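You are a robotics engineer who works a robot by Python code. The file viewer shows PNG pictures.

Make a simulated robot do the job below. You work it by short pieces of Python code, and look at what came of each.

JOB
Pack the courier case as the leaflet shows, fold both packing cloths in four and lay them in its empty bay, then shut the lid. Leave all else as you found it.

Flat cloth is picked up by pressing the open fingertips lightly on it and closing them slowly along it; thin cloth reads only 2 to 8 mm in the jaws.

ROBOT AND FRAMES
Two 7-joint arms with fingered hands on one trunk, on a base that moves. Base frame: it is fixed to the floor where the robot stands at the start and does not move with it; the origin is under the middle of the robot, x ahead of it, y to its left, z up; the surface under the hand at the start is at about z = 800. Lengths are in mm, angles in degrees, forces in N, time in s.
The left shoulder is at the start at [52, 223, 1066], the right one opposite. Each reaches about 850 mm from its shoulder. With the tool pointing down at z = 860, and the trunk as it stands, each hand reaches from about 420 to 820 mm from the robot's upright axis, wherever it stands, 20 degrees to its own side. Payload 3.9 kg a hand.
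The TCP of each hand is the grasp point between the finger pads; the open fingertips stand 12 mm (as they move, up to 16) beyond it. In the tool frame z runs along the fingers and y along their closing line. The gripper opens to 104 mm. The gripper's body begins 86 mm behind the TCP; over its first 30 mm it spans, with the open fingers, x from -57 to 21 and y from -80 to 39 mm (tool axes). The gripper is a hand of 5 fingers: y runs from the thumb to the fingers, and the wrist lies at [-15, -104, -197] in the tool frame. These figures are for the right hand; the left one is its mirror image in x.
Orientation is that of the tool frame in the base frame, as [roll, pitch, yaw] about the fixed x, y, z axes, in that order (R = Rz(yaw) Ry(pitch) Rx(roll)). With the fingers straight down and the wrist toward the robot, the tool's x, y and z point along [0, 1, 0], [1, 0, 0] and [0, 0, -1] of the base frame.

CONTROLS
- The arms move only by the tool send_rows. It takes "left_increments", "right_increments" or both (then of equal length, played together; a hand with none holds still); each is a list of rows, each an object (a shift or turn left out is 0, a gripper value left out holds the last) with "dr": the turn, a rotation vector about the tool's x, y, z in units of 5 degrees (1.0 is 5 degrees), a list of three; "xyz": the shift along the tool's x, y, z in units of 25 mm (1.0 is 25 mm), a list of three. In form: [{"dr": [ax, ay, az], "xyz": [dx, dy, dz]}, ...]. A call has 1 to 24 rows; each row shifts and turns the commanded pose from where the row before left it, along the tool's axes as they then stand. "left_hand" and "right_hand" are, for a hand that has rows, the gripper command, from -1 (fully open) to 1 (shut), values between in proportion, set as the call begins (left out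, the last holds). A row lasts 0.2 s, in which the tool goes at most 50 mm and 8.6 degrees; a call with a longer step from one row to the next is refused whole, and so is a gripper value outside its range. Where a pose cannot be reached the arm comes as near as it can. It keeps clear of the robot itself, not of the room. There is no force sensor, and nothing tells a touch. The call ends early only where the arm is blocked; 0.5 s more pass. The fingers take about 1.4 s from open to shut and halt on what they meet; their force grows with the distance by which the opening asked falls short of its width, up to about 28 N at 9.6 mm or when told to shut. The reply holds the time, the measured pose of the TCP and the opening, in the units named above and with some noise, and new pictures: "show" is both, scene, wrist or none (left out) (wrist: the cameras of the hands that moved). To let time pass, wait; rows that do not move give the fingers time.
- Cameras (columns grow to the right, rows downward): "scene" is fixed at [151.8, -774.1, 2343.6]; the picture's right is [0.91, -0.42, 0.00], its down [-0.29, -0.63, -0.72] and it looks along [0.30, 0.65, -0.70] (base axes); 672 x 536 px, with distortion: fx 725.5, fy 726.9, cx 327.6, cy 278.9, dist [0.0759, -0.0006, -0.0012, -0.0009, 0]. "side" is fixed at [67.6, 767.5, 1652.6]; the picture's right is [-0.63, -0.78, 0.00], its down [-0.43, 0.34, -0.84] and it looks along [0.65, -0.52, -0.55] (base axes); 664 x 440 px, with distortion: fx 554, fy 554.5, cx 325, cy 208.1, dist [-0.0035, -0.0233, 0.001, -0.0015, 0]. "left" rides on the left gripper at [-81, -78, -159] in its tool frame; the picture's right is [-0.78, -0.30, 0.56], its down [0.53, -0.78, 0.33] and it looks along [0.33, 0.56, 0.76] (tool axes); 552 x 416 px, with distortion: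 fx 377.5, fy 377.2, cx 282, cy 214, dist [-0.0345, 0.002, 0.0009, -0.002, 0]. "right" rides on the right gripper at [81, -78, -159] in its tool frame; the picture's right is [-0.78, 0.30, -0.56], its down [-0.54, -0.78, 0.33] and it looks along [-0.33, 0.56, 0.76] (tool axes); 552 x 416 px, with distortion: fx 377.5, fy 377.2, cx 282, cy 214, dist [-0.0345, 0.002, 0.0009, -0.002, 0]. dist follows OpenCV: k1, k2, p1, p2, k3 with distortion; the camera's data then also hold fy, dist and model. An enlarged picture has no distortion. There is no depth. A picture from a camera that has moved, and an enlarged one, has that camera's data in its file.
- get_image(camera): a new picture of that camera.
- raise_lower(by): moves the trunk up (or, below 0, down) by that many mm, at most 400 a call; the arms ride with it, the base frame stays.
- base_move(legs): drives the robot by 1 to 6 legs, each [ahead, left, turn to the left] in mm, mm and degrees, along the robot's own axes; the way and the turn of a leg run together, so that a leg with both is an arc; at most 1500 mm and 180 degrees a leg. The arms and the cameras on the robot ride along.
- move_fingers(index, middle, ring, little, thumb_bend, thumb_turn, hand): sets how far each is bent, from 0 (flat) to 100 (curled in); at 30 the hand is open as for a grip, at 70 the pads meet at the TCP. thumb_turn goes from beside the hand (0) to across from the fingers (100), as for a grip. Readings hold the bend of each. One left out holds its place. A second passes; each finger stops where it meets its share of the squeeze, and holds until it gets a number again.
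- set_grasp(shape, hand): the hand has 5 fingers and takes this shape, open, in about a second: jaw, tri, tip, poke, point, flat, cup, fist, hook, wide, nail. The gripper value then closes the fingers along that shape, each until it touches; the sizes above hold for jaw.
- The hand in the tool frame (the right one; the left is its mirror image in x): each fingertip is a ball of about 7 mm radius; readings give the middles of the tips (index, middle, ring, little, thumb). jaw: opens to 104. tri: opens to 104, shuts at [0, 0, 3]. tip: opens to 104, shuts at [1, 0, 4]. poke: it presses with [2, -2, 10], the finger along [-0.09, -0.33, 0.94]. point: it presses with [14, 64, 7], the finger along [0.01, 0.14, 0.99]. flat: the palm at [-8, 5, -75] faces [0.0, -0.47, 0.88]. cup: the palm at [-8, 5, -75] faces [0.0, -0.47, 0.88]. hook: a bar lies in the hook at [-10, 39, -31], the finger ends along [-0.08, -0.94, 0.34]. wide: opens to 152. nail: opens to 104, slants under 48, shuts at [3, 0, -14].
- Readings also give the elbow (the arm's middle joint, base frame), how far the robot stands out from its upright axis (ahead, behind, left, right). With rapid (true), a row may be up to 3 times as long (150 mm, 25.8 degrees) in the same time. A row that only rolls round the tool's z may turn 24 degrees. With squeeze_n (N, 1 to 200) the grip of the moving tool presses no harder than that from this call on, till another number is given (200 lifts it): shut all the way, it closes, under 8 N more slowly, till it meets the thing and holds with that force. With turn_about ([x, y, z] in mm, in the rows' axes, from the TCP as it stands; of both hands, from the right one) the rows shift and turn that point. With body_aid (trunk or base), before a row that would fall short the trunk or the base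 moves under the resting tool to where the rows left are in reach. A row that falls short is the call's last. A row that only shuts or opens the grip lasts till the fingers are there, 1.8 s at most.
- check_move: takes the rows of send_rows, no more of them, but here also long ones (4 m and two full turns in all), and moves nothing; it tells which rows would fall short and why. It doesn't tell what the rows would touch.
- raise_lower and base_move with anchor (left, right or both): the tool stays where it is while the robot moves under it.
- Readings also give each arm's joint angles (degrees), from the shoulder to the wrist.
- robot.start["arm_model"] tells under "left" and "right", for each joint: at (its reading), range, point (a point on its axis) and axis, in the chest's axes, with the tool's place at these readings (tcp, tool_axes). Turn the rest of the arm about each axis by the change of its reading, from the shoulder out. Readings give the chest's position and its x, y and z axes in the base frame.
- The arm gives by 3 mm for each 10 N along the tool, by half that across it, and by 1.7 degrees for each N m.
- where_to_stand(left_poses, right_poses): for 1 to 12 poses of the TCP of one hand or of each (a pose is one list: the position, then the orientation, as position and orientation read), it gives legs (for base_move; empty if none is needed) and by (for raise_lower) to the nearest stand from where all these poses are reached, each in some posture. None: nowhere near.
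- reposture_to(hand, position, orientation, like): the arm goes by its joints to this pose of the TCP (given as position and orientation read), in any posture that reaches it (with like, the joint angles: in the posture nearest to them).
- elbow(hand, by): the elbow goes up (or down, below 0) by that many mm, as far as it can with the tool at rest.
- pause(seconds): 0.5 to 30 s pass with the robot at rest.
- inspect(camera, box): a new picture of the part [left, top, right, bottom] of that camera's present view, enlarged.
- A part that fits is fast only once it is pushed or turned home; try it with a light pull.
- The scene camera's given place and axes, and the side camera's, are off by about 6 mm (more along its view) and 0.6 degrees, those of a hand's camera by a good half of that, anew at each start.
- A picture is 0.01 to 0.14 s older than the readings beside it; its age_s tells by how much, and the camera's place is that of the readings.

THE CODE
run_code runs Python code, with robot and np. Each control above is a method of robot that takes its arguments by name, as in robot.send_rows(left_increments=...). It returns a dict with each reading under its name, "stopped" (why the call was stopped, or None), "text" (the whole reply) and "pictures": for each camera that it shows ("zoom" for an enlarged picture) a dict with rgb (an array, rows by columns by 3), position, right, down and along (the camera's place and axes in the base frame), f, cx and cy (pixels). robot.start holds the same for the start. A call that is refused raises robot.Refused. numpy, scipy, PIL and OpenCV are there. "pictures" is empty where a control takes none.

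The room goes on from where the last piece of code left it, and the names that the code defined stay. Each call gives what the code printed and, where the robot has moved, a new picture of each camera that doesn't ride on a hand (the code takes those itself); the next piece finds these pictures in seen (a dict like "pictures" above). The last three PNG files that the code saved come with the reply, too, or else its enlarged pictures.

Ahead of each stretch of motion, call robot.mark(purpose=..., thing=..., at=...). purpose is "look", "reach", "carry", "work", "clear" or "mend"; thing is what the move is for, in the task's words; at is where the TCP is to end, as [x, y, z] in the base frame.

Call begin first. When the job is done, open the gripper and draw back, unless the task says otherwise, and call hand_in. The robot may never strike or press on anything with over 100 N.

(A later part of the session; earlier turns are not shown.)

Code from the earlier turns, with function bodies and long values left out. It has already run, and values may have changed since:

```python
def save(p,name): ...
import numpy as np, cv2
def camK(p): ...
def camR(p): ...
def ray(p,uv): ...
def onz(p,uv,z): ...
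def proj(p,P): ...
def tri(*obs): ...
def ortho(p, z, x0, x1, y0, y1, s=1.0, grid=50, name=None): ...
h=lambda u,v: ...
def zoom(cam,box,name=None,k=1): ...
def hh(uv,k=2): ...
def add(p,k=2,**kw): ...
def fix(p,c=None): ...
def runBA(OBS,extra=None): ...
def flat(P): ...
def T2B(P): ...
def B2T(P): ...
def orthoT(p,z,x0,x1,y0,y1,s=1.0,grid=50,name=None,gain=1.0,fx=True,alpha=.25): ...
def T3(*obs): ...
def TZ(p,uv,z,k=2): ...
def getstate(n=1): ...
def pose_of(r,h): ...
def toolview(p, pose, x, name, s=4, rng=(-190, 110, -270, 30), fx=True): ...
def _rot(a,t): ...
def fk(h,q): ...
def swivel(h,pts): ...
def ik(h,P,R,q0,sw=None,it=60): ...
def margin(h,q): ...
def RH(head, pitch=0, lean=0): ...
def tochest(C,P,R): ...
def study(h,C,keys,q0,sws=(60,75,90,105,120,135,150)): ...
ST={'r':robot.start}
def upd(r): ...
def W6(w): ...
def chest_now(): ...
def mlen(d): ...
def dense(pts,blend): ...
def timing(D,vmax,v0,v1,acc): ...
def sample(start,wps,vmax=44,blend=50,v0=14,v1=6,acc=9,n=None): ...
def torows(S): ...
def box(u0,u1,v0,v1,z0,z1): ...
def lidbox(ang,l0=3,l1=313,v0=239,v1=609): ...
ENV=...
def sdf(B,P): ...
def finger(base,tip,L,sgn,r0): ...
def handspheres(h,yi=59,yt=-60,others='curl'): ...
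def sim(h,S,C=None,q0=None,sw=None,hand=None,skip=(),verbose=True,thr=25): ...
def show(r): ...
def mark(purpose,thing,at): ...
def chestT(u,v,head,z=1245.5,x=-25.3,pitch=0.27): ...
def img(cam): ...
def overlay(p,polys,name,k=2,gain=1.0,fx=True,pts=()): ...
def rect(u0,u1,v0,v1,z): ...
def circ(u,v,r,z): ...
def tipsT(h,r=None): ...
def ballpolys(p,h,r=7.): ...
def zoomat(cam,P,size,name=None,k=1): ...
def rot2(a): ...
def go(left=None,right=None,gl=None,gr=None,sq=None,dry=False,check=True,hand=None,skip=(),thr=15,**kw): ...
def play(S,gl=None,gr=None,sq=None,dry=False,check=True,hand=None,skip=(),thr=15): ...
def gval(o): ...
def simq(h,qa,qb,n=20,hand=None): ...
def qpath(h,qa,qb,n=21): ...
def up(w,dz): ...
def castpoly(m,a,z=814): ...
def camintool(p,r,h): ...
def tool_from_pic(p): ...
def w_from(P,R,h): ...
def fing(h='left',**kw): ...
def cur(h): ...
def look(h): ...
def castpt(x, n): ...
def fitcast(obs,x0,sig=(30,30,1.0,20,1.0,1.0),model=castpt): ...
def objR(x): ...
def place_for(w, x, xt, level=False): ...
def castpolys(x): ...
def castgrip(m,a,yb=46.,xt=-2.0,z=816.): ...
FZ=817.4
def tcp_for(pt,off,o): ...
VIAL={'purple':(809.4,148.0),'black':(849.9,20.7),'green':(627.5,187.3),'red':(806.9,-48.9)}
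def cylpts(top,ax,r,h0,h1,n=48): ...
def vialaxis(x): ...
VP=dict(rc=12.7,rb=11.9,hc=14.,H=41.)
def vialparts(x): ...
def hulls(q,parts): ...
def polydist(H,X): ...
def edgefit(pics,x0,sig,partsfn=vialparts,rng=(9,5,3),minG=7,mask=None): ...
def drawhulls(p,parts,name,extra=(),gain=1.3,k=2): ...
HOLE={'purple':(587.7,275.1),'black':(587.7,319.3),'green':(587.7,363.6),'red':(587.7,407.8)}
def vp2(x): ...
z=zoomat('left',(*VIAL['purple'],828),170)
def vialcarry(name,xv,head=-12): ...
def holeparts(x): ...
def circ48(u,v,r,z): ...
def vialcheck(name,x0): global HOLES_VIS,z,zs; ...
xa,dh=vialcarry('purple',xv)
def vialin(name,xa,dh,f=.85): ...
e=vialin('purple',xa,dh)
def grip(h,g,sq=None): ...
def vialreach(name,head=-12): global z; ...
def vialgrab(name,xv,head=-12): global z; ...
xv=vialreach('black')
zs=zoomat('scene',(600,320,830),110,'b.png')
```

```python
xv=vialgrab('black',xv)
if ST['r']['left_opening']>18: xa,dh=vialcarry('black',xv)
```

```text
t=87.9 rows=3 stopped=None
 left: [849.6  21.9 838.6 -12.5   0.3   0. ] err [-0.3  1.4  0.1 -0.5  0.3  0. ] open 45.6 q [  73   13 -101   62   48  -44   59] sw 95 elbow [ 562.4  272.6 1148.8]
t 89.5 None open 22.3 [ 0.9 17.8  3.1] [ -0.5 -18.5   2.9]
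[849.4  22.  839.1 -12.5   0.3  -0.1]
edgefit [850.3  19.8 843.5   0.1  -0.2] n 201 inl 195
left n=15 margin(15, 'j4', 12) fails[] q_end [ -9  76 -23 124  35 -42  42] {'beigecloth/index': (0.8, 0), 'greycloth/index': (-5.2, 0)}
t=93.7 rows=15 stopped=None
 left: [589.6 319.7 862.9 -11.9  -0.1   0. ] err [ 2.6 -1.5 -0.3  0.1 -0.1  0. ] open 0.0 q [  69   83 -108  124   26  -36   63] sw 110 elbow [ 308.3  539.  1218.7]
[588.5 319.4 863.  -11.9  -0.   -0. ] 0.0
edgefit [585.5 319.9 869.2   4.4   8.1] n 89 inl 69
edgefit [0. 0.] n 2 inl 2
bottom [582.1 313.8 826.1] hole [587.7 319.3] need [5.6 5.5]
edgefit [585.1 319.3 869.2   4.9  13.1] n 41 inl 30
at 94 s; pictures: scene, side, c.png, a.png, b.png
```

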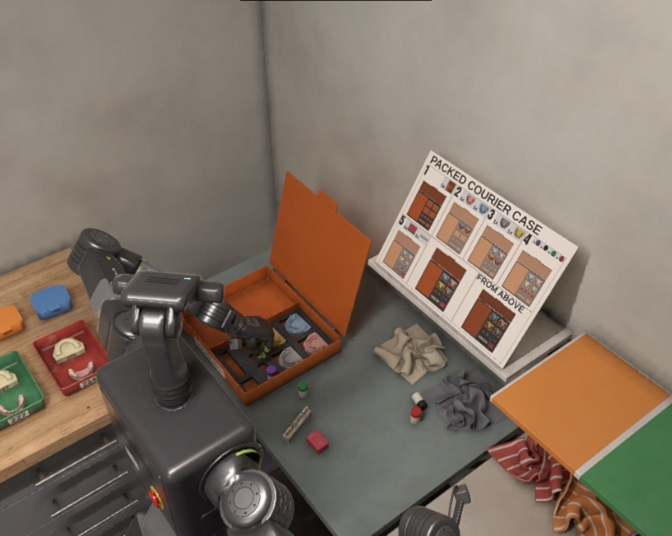

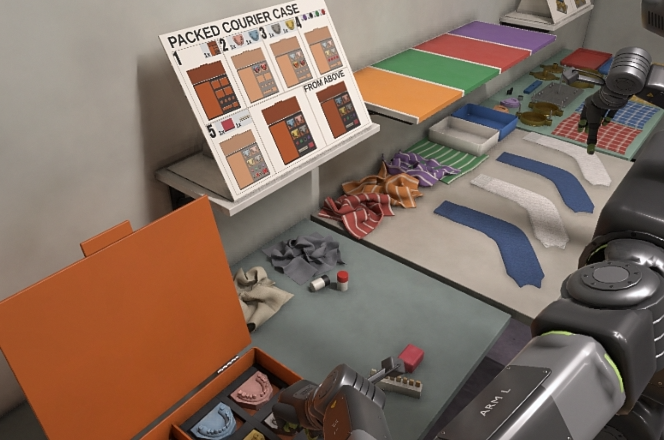

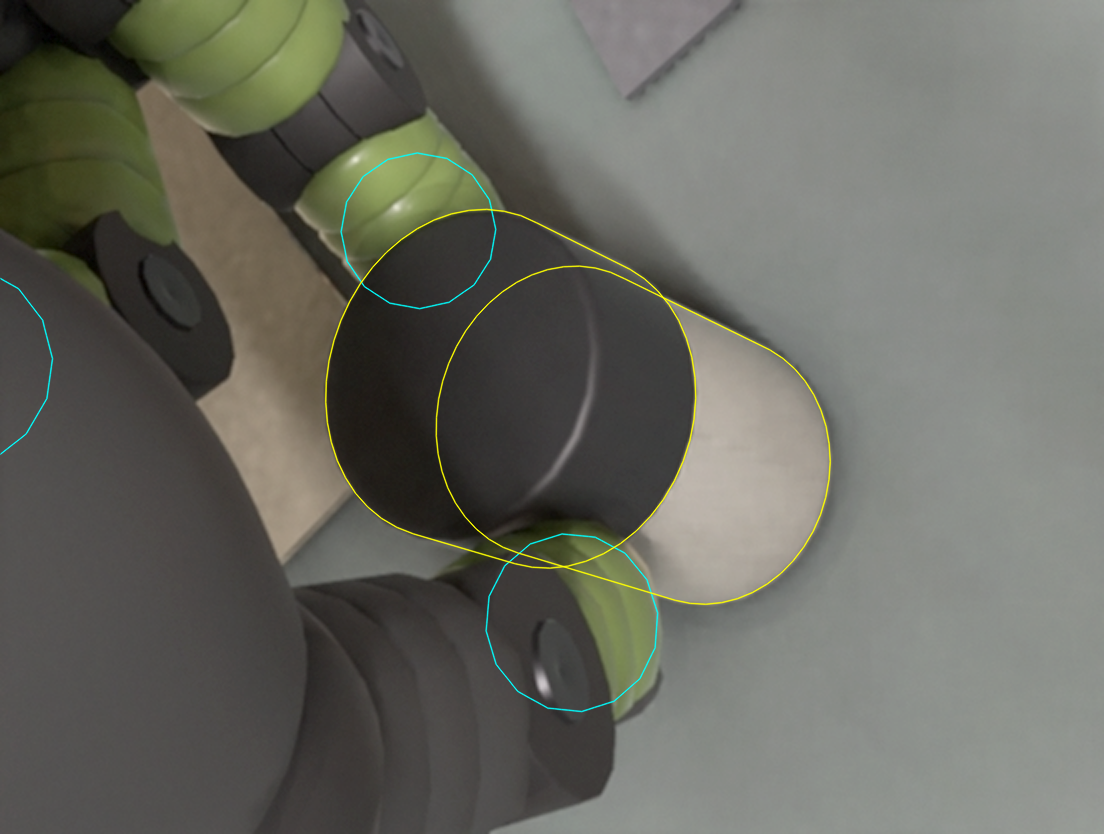

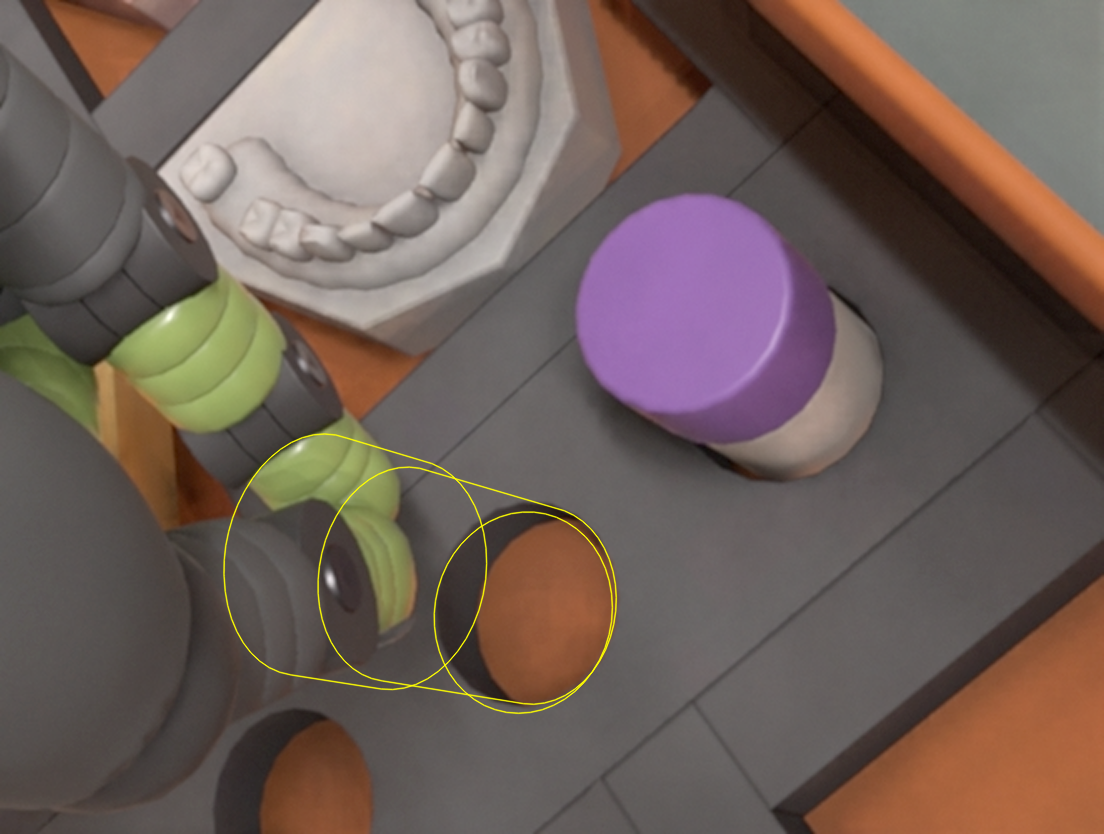

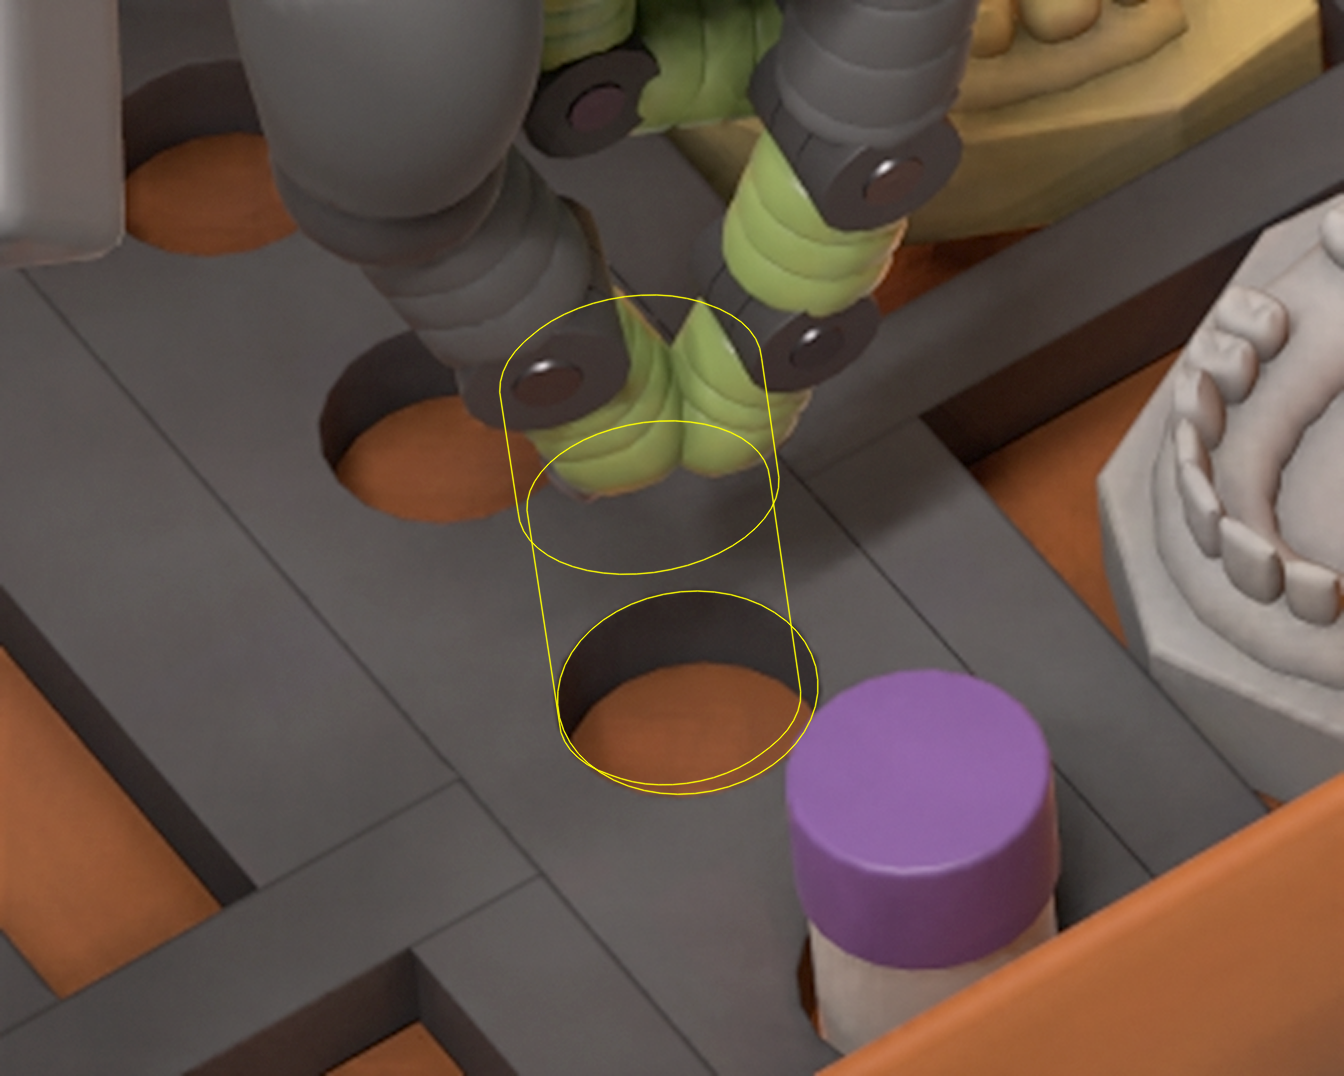

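```python
zd=zoomat('side',(835,-25,815),90,'a.png',2); zs=zoomat('scene',(835,-25,815),70,'b.png',2)
orthoT(zs,813,760,920,-100,60,5,20,'c.png',1.3);
```

```text
at 94 s; pictures: a.png, b.png, c.png
```

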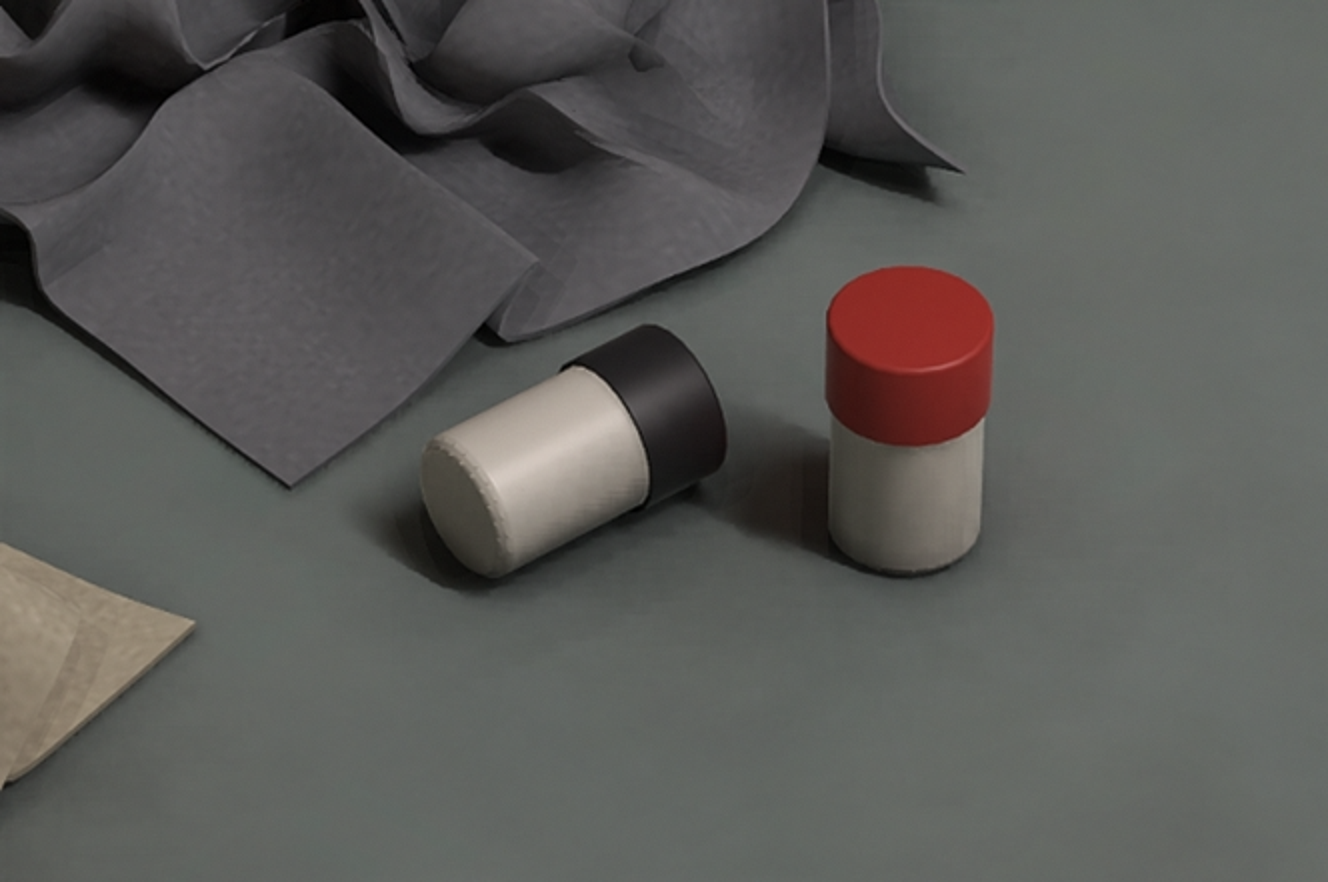

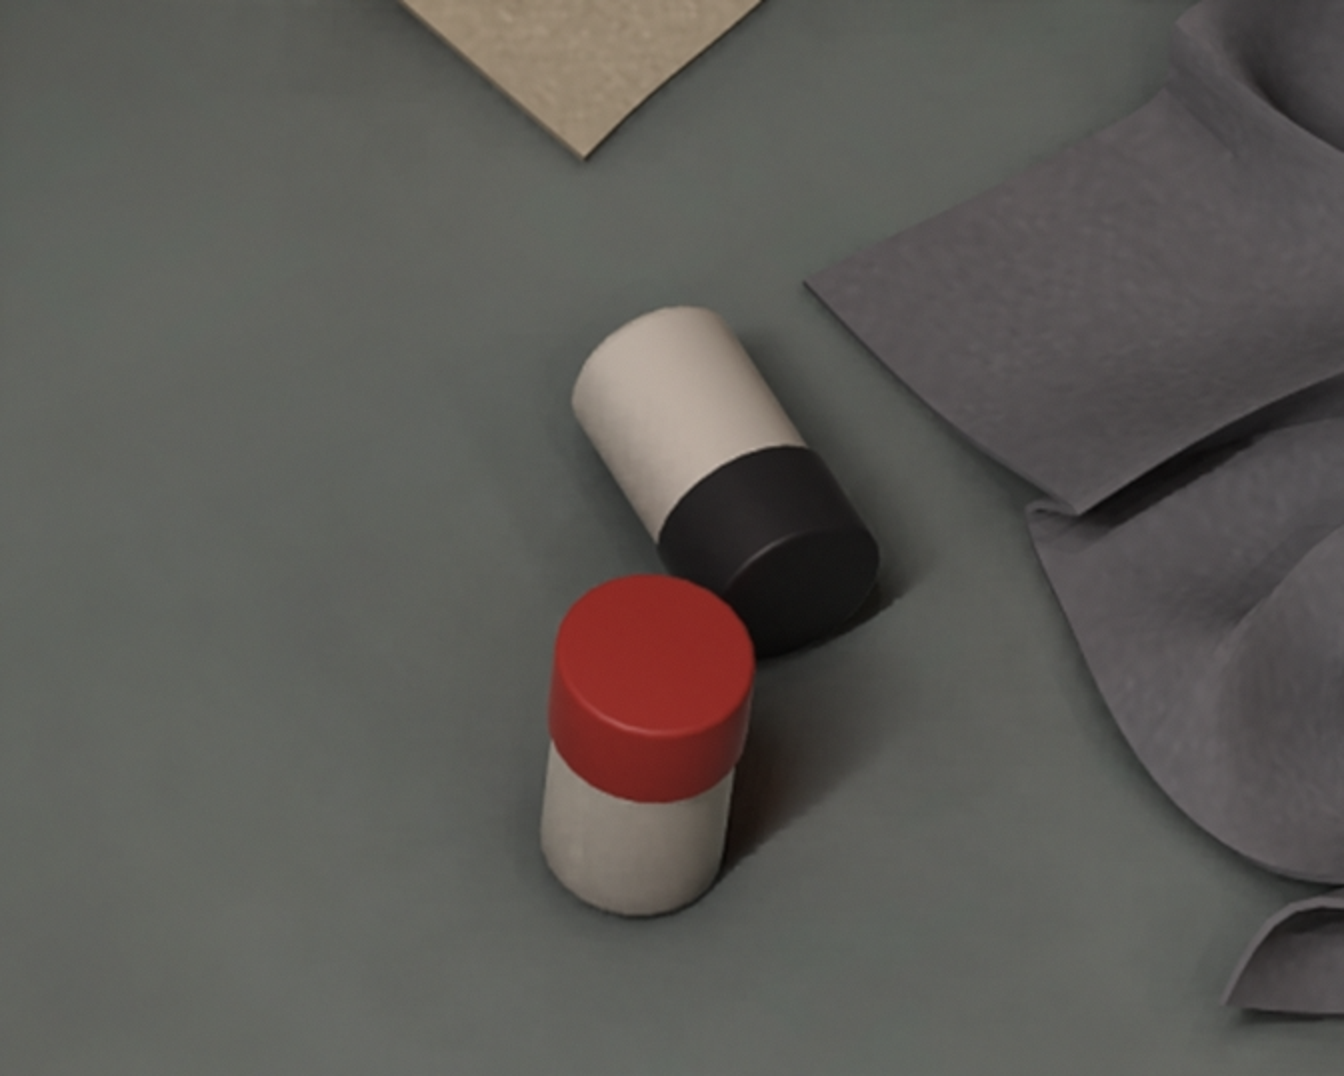

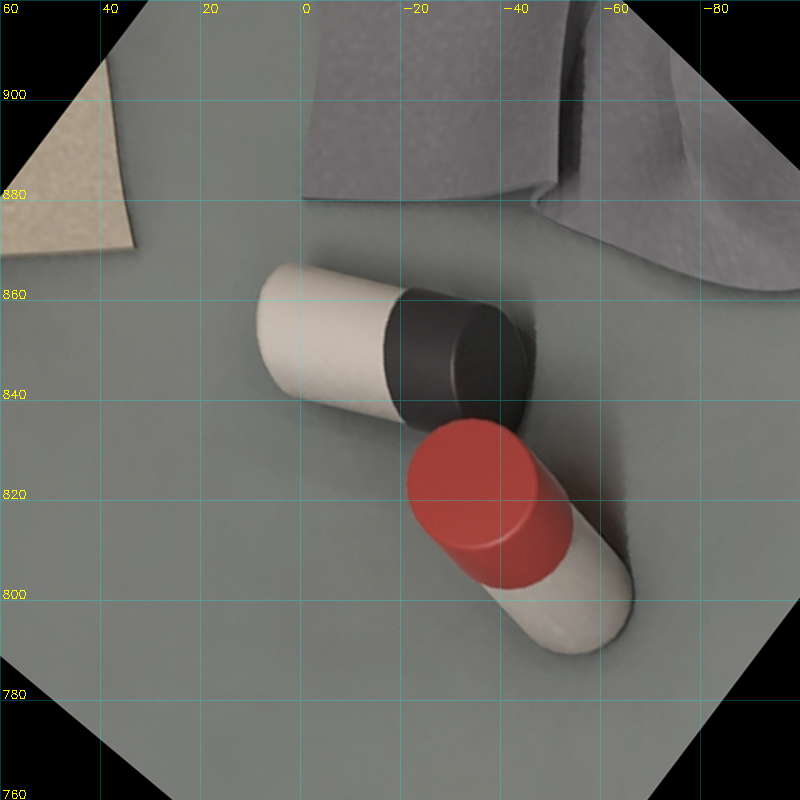

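```python
def lying(x):
    d=np.array([np.cos(np.radians(x[3])),np.sin(np.radians(x[3])),np.tan(np.radians(x[4]))]); d/=np.linalg.norm(d); t=np.array(x[:3])
    def cyl(r,h0,h1):
        a=np.cross(d,[0,0,1]);a/=np.linalg.norm(a);b=np.cross(d,a); tt=np.linspace(0,2*np.pi,48,endpoint=False); ring=r*(np.outer(np.cos(tt),a)+np.outer(np.sin(tt),b)); return np.vstack([t-d*h0+ring,t-d*h1+ring])
    return [np.vstack([cyl(VP['rc'],.8,VP['hc']),cyl(VP['rc']-.8,0,1)]),np.vstack([cyl(VP['rb'],VP['hc'],VP['H']-1.5),cyl(VP['rb']-1.5,VP['H']-2,VP['H'])])]
xb=edgefit([zd,zs],[845.5,-38,814,-101,1.5],[3,3,1,5,1],partsfn=lying,rng=(12,7,4,3),minG=4); drawhulls(zd,lying(xb),'b.png')
ENV['vblack']=box(832,868,-42,8,800,827)
mark('mend','green vial',(*VIAL['green'],838.5))
r=robot.set_grasp(shape='tri',hand='left'); upd(r); print(r['left_fingertips'])
def vialreach(name,head=-12,gl=None):
    global z
    gv=np.array([*VIAL[name],838.5,head,0,0.]); gv[:3]-=RH(head)@np.array([2.3,1.5,0]); w=cur('left'); a=w.copy(); a[2]=890; b=up(gv,55); d=(w-gv)[:2]; b[:2]+=d/np.linalg.norm(d)*10
    wps=[a,b,up(gv,25)]; kw=dict(vmax=44,v0=16,v1=8,acc=11,blend=30)
    sim('left',np.vstack([sample(w,wps,**kw),gv]),hand=handspheres('left',32,-32,'tri'),thr=12,skip=('table','foam','v'+name))
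    mark('reach',name+' vial',gv)
    r=go(left=wps,gl=gl,**kw); p=look('left'); print(cur('left'),r['left_fingertips'])
    z=zoomat('left',(*VIAL[name],830),190); xv=edgefit([z],[*VIAL[name],842.8,0,0],[3,3,.1,.1,.1],rng=(14,8,5,3),minG=3); drawhulls(z,vialparts(xv),'c.png',ballpolys(z,'left',6.5))
    return xv
xv=vialreach('green',gl=gval(46))
```

```text
edgefit [ 844.1  -39.1  813.4 -104.3    2. ] n 229 inl 221
[[-6.9, 54.2, 3.7], [8.7, 54.6, 3.8], [24.6, -5.4, -59.2], [36.3, -8.3, -64.0], [-0.1, -54.1, 2.6]]
left n=8 margin(15, 'j4', 3) fails[] q_end [  81   53 -124  121   16  -52   92] {}
t=97.3 rows=7 stopped=None
 left: [625.1 185.3 863.5 -11.9  -0.1   0.1] err [-0.5 -0.1  0.   0.1 -0.1  0.1] open 45.9 q [  70   59 -106  125   22  -57   79] sw 99 elbow [ 425.6  486.6 1173.6]
[624.3 185.7 864.9 -11.9  -0.1   0.1] [[-8.3, 30.4, 4.4], [9.1, 29.9, 4.2], [25.6, -7.9, -54.9], [35.7, -8.1, -61.9], [0.5, -30.7, 3.0]]
edgefit [628.1 187.8 843.5  -0.1  -0. ] n 175 inl 171
at 97 s; pictures: scene, side, b.png, c.png
```

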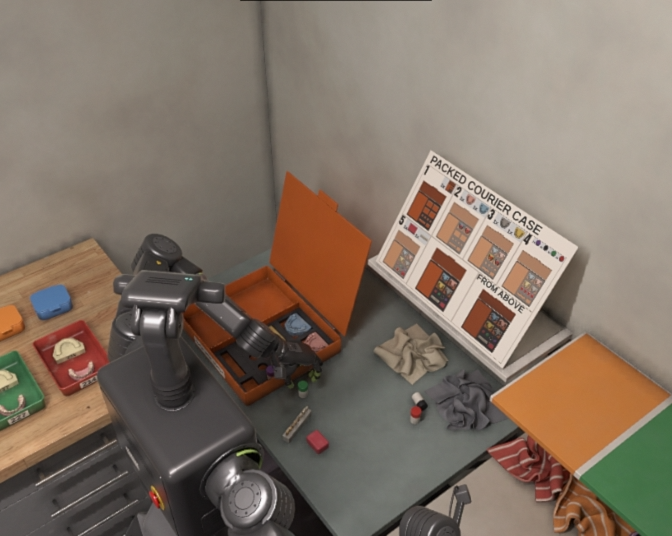

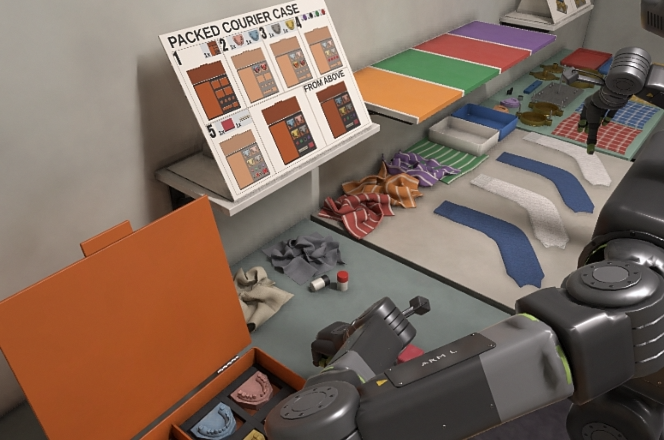

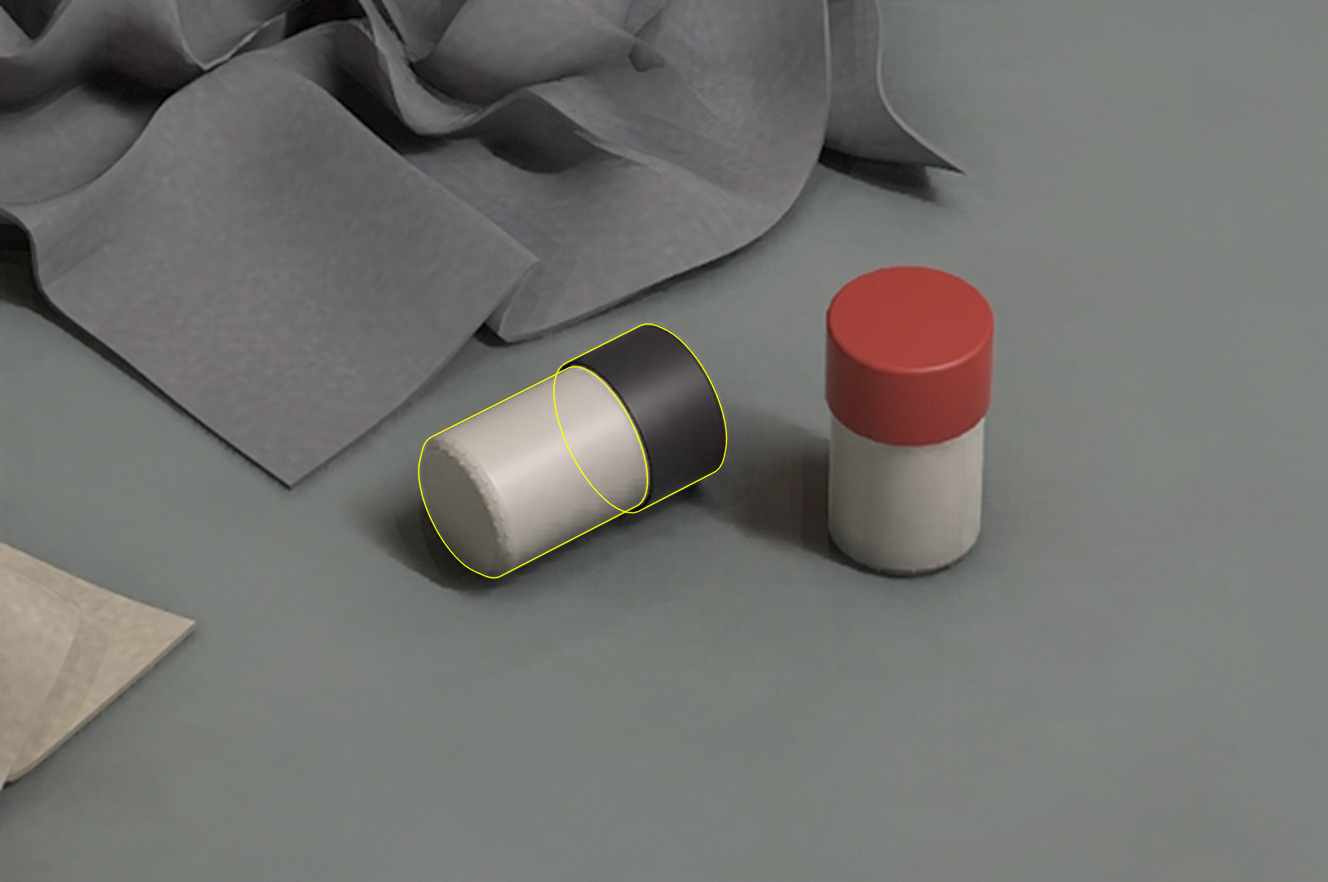

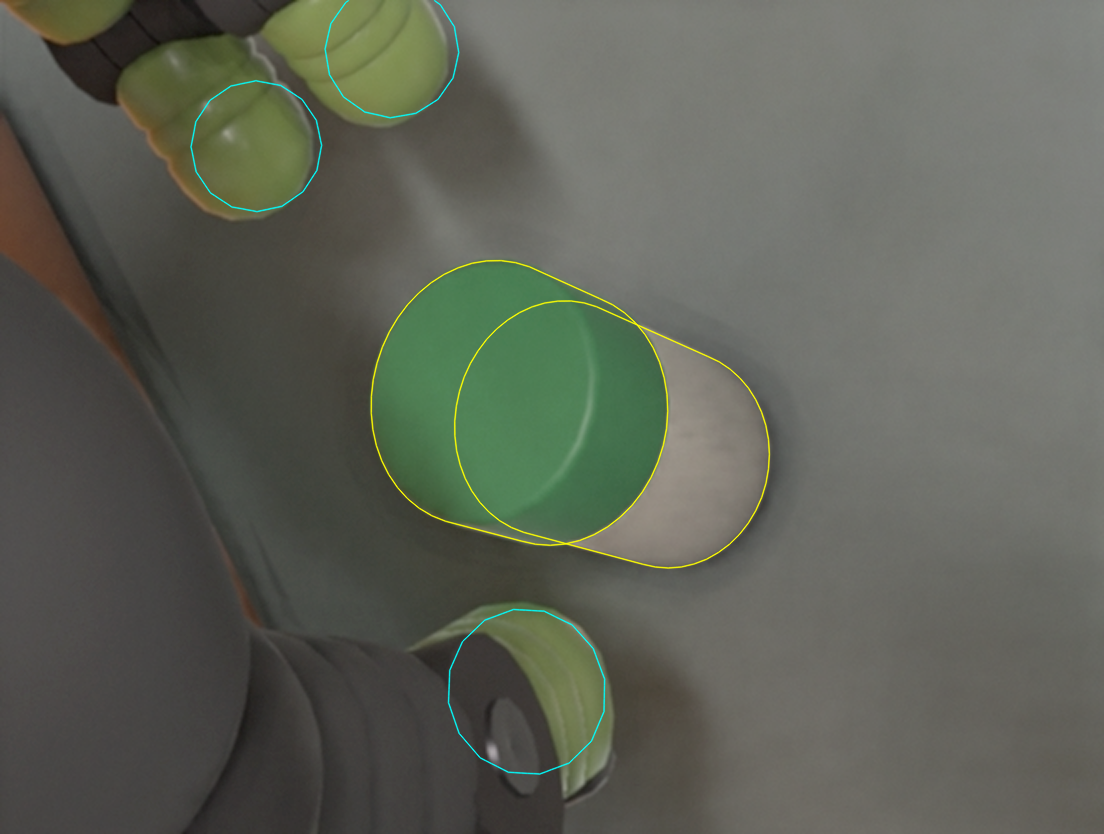

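```python
def vialgrab(name,xv,head=-12):
    global z
    c=np.array(xv[:2])*.6+np.array(VIAL[name])*.4
    gv=np.array([c[0],c[1],838.5,head,0,0.]); gv[:3]-=RH(head)@np.array([0.7,1.3,0])
    r=go(left=[up(gv,12),gv],vmax=13,v0=10,v1=5); r=grip('left',1,7.5); print(r['left_fingertips'])
    p=look('left'); print(cur('left'))
    z=zoomat('left',(*VIAL[name],828),170); xv=edgefit([z],xv,[3,3,.5,3,3],rng=(12,8,5,3),minG=3); drawhulls(z,vialparts(xv),'c.png',ballpolys(z,'left',6.5)); return xv
xv=vialgrab('green',xv)
```

```text
t=98.2 rows=3 stopped=None
 left: [627.7 187.2 837.7 -11.9  -0.1   0.1] err [ 1.3  0.  -0.8  0.1 -0.1  0.1] open 45.9 q [  68   57 -108  121   18  -54   81] sw 101 elbow [ 432.1  480.4 1163.3]
t 99.8 None open 18.2 [-8.6 14.6  3.6] [ -0.3 -19.1   4.3]
[[-8.6, 14.6, 3.6], [9.5, 15.0, 4.1], [25.1, -6.8, -58.4], [36.3, -7.7, -64.0], [-0.3, -19.1, 4.3]]
[626.6 188.1 837.9 -11.8  -0.1   0.1]
edgefit [626.8 189.  843.    0.8  -0. ] n 188 inl 172
at 100 s; pictures: scene, side, c.png
```

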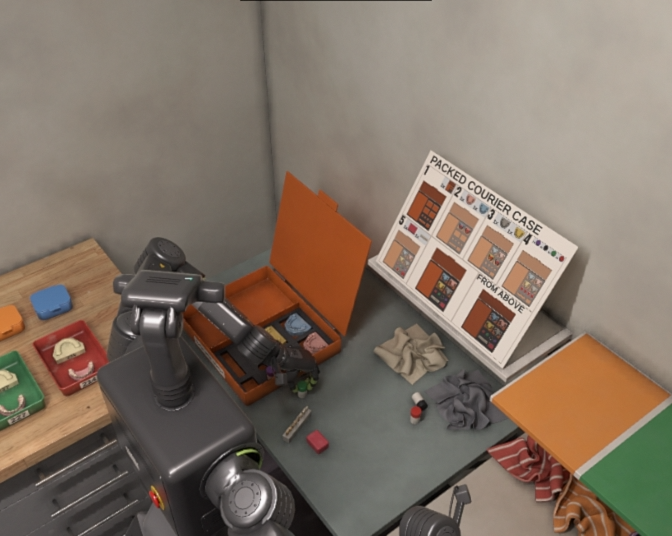

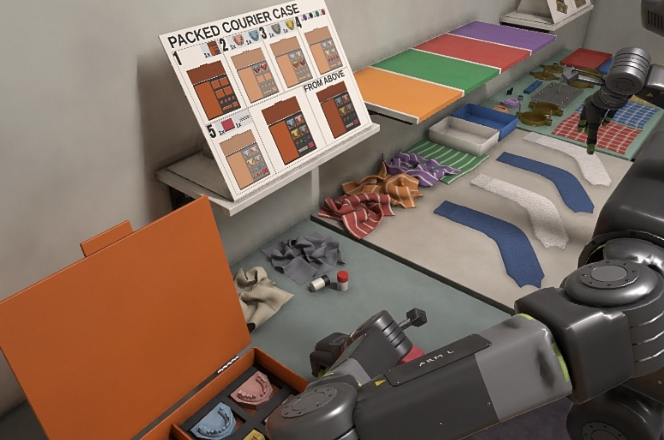

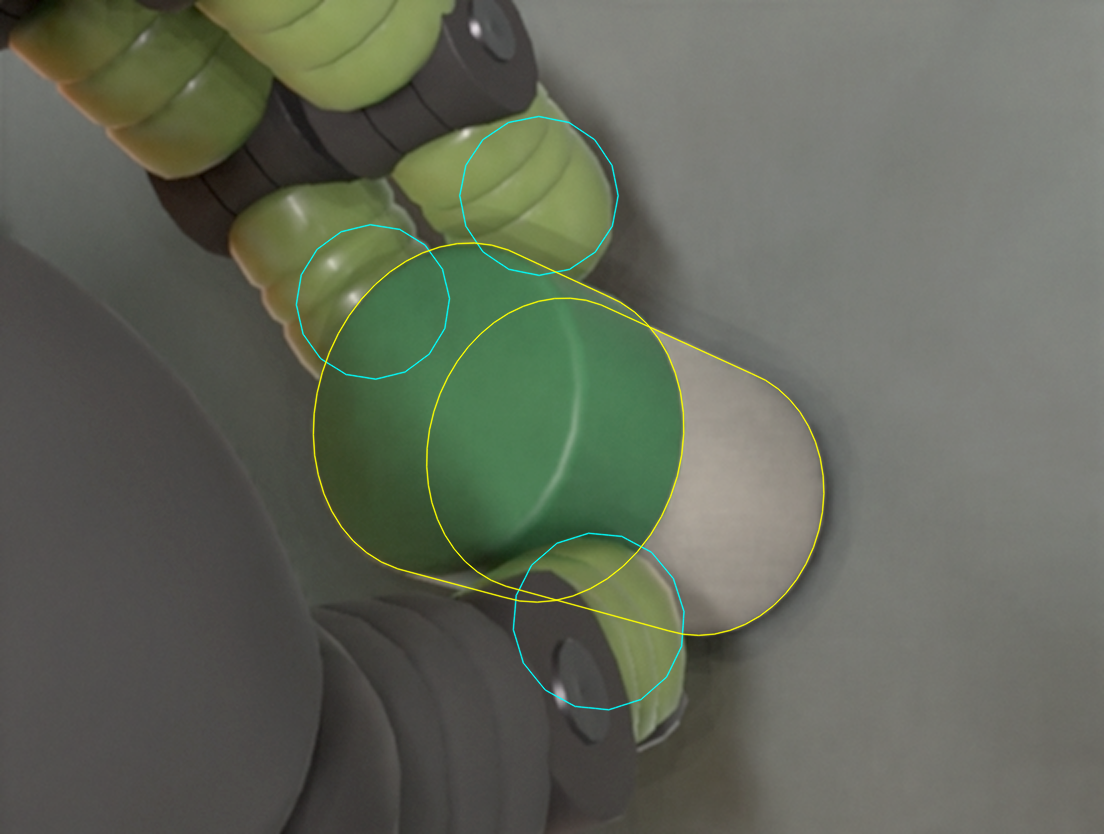

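```python
ENV['vpurple2']=box(575,601,262,288,800,848)
xa,dh=vialcarry('green',xv)
```

```text
left n=10 margin(14, 'j4', 4) fails[] q_end [-22  80 -10 119  42 -35  36] {}
t=102.9 rows=10 stopped=None
 left: [587.2 362.4 860.1 -12.5   0.    0. ] err [-0.9 -0.3 -2.4 -0.5  0.   0. ] open 16.0 q [  72   87 -111  120   33  -28   53] sw 113 elbow [ 283.8  541.3 1225. ]
[587.9 362.1 860.9 -12.4   0.2   0. ] 16.0
edgefit [588.1 362.4 866.4  -0.1  -1.1] n 129 inl 125
edgefit [ 1.2 -1.1] n 33 inl 33
bottom [588.2 363.2 823.3] hole [588.9 362.5] need [ 0.7 -0.7]
edgefit [586.8 363.  866.4  -0.1  -1.1] n 181 inl 170
at 103 s; pictures: scene, side, a.png, b.png
```

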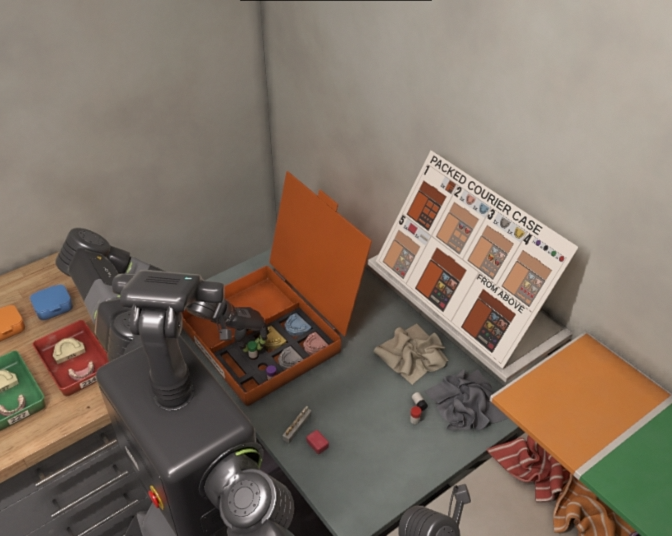

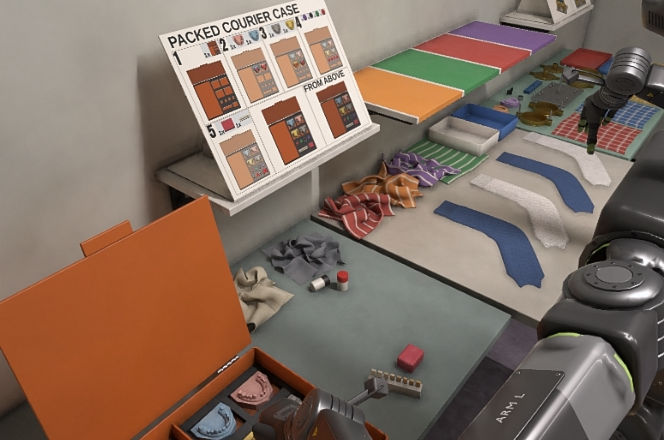

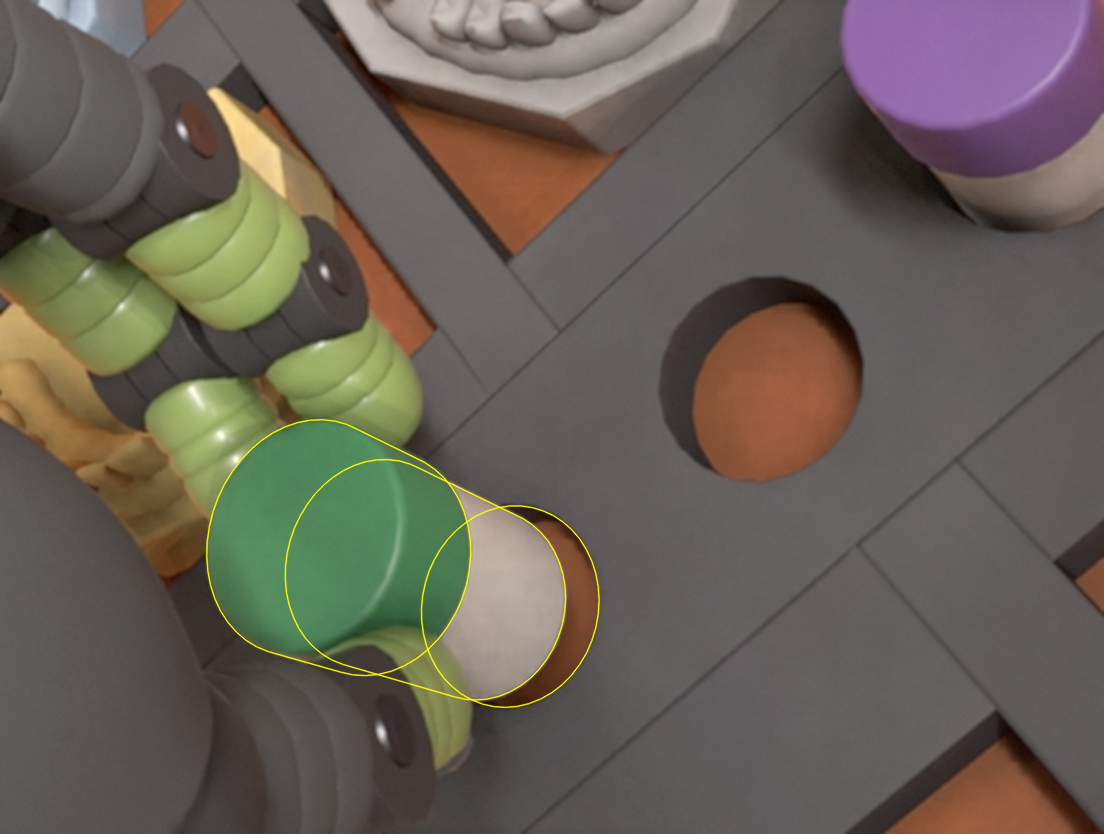

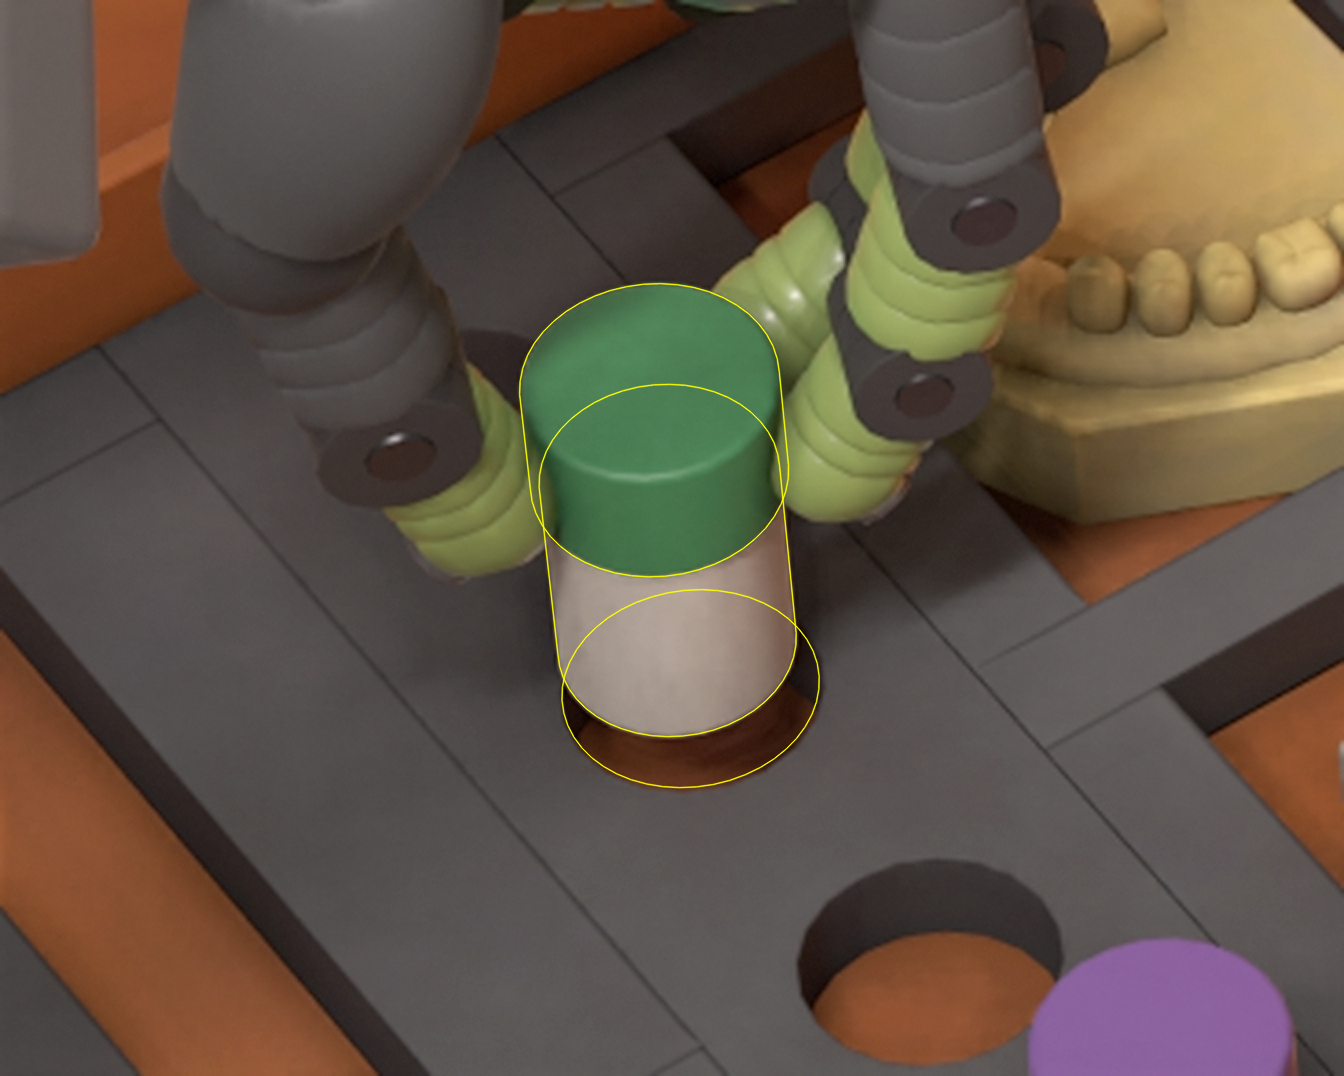

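```python
e=vialin('green',xa,dh,.6); print(e)
if e<3:
    mark('clear','green vial',up(cur('left'),50))
    grip('left',gval(44),15); ENV['vgreen2']=box(575,601,350,377,800,848)
    xv=vialreach('red')
```

```text
t=104.2 rows=4 stopped=None
 left: [589.5 361.5 842.6 -12.5   0.    0. ] err [ 1.1 -0.2  0.1 -0.1 -0.2 -0. ] open 16.0 q [  70   85 -111  117   27  -26   59] sw 115 elbow [ 293.8  539.5 1223.4]
[588.6 360.8 843.1 -12.4   0.1  -0.1]
edgefit [586.7 360.1 849.4  -7.   -5.7] n 118 inl 105
0.5799863177644511
t 105.9 None open 42.3 [-9.1 29.4  3.9] [  0.2 -28.9   2.9]
left n=15 margin(-11, 'j3', 2) fails[] q_end [  83    2 -122   67   52  -42   83] {'vgreen2/index': (11.5, 0), 'vgreen2/thumb': (9.3, 0), 'greycloth/index': (9.9, 15), 'greycloth/middle': (3.1, 15), 'vblack/middle': (1.7, 15)}
t=110.0 rows=14 stopped=None
 left: [805.2 -49.  862.6 -11.9   0.   -0.2] err [ 0.3  1.9 -0.9  0.1  0.  -0.2] open 42.3 q [  74    8 -100   70   43  -55   70] sw 92 elbow [ 567.3  243.1 1153.8]
[806.4 -48.6 862.3 -11.9   0.   -0.1] [[-9.1, 29.4, 3.9], [9.4, 28.8, 4.2], [25.4, -7.3, -55.1], [37.0, -7.6, -61.5], [0.2, -28.9, 2.9]]
edgefit [807.5 -48.6 842.8  -0.1  -0.2] n 176 inl 171
at 110 s; pictures: scene, side, a.png, c.png
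```

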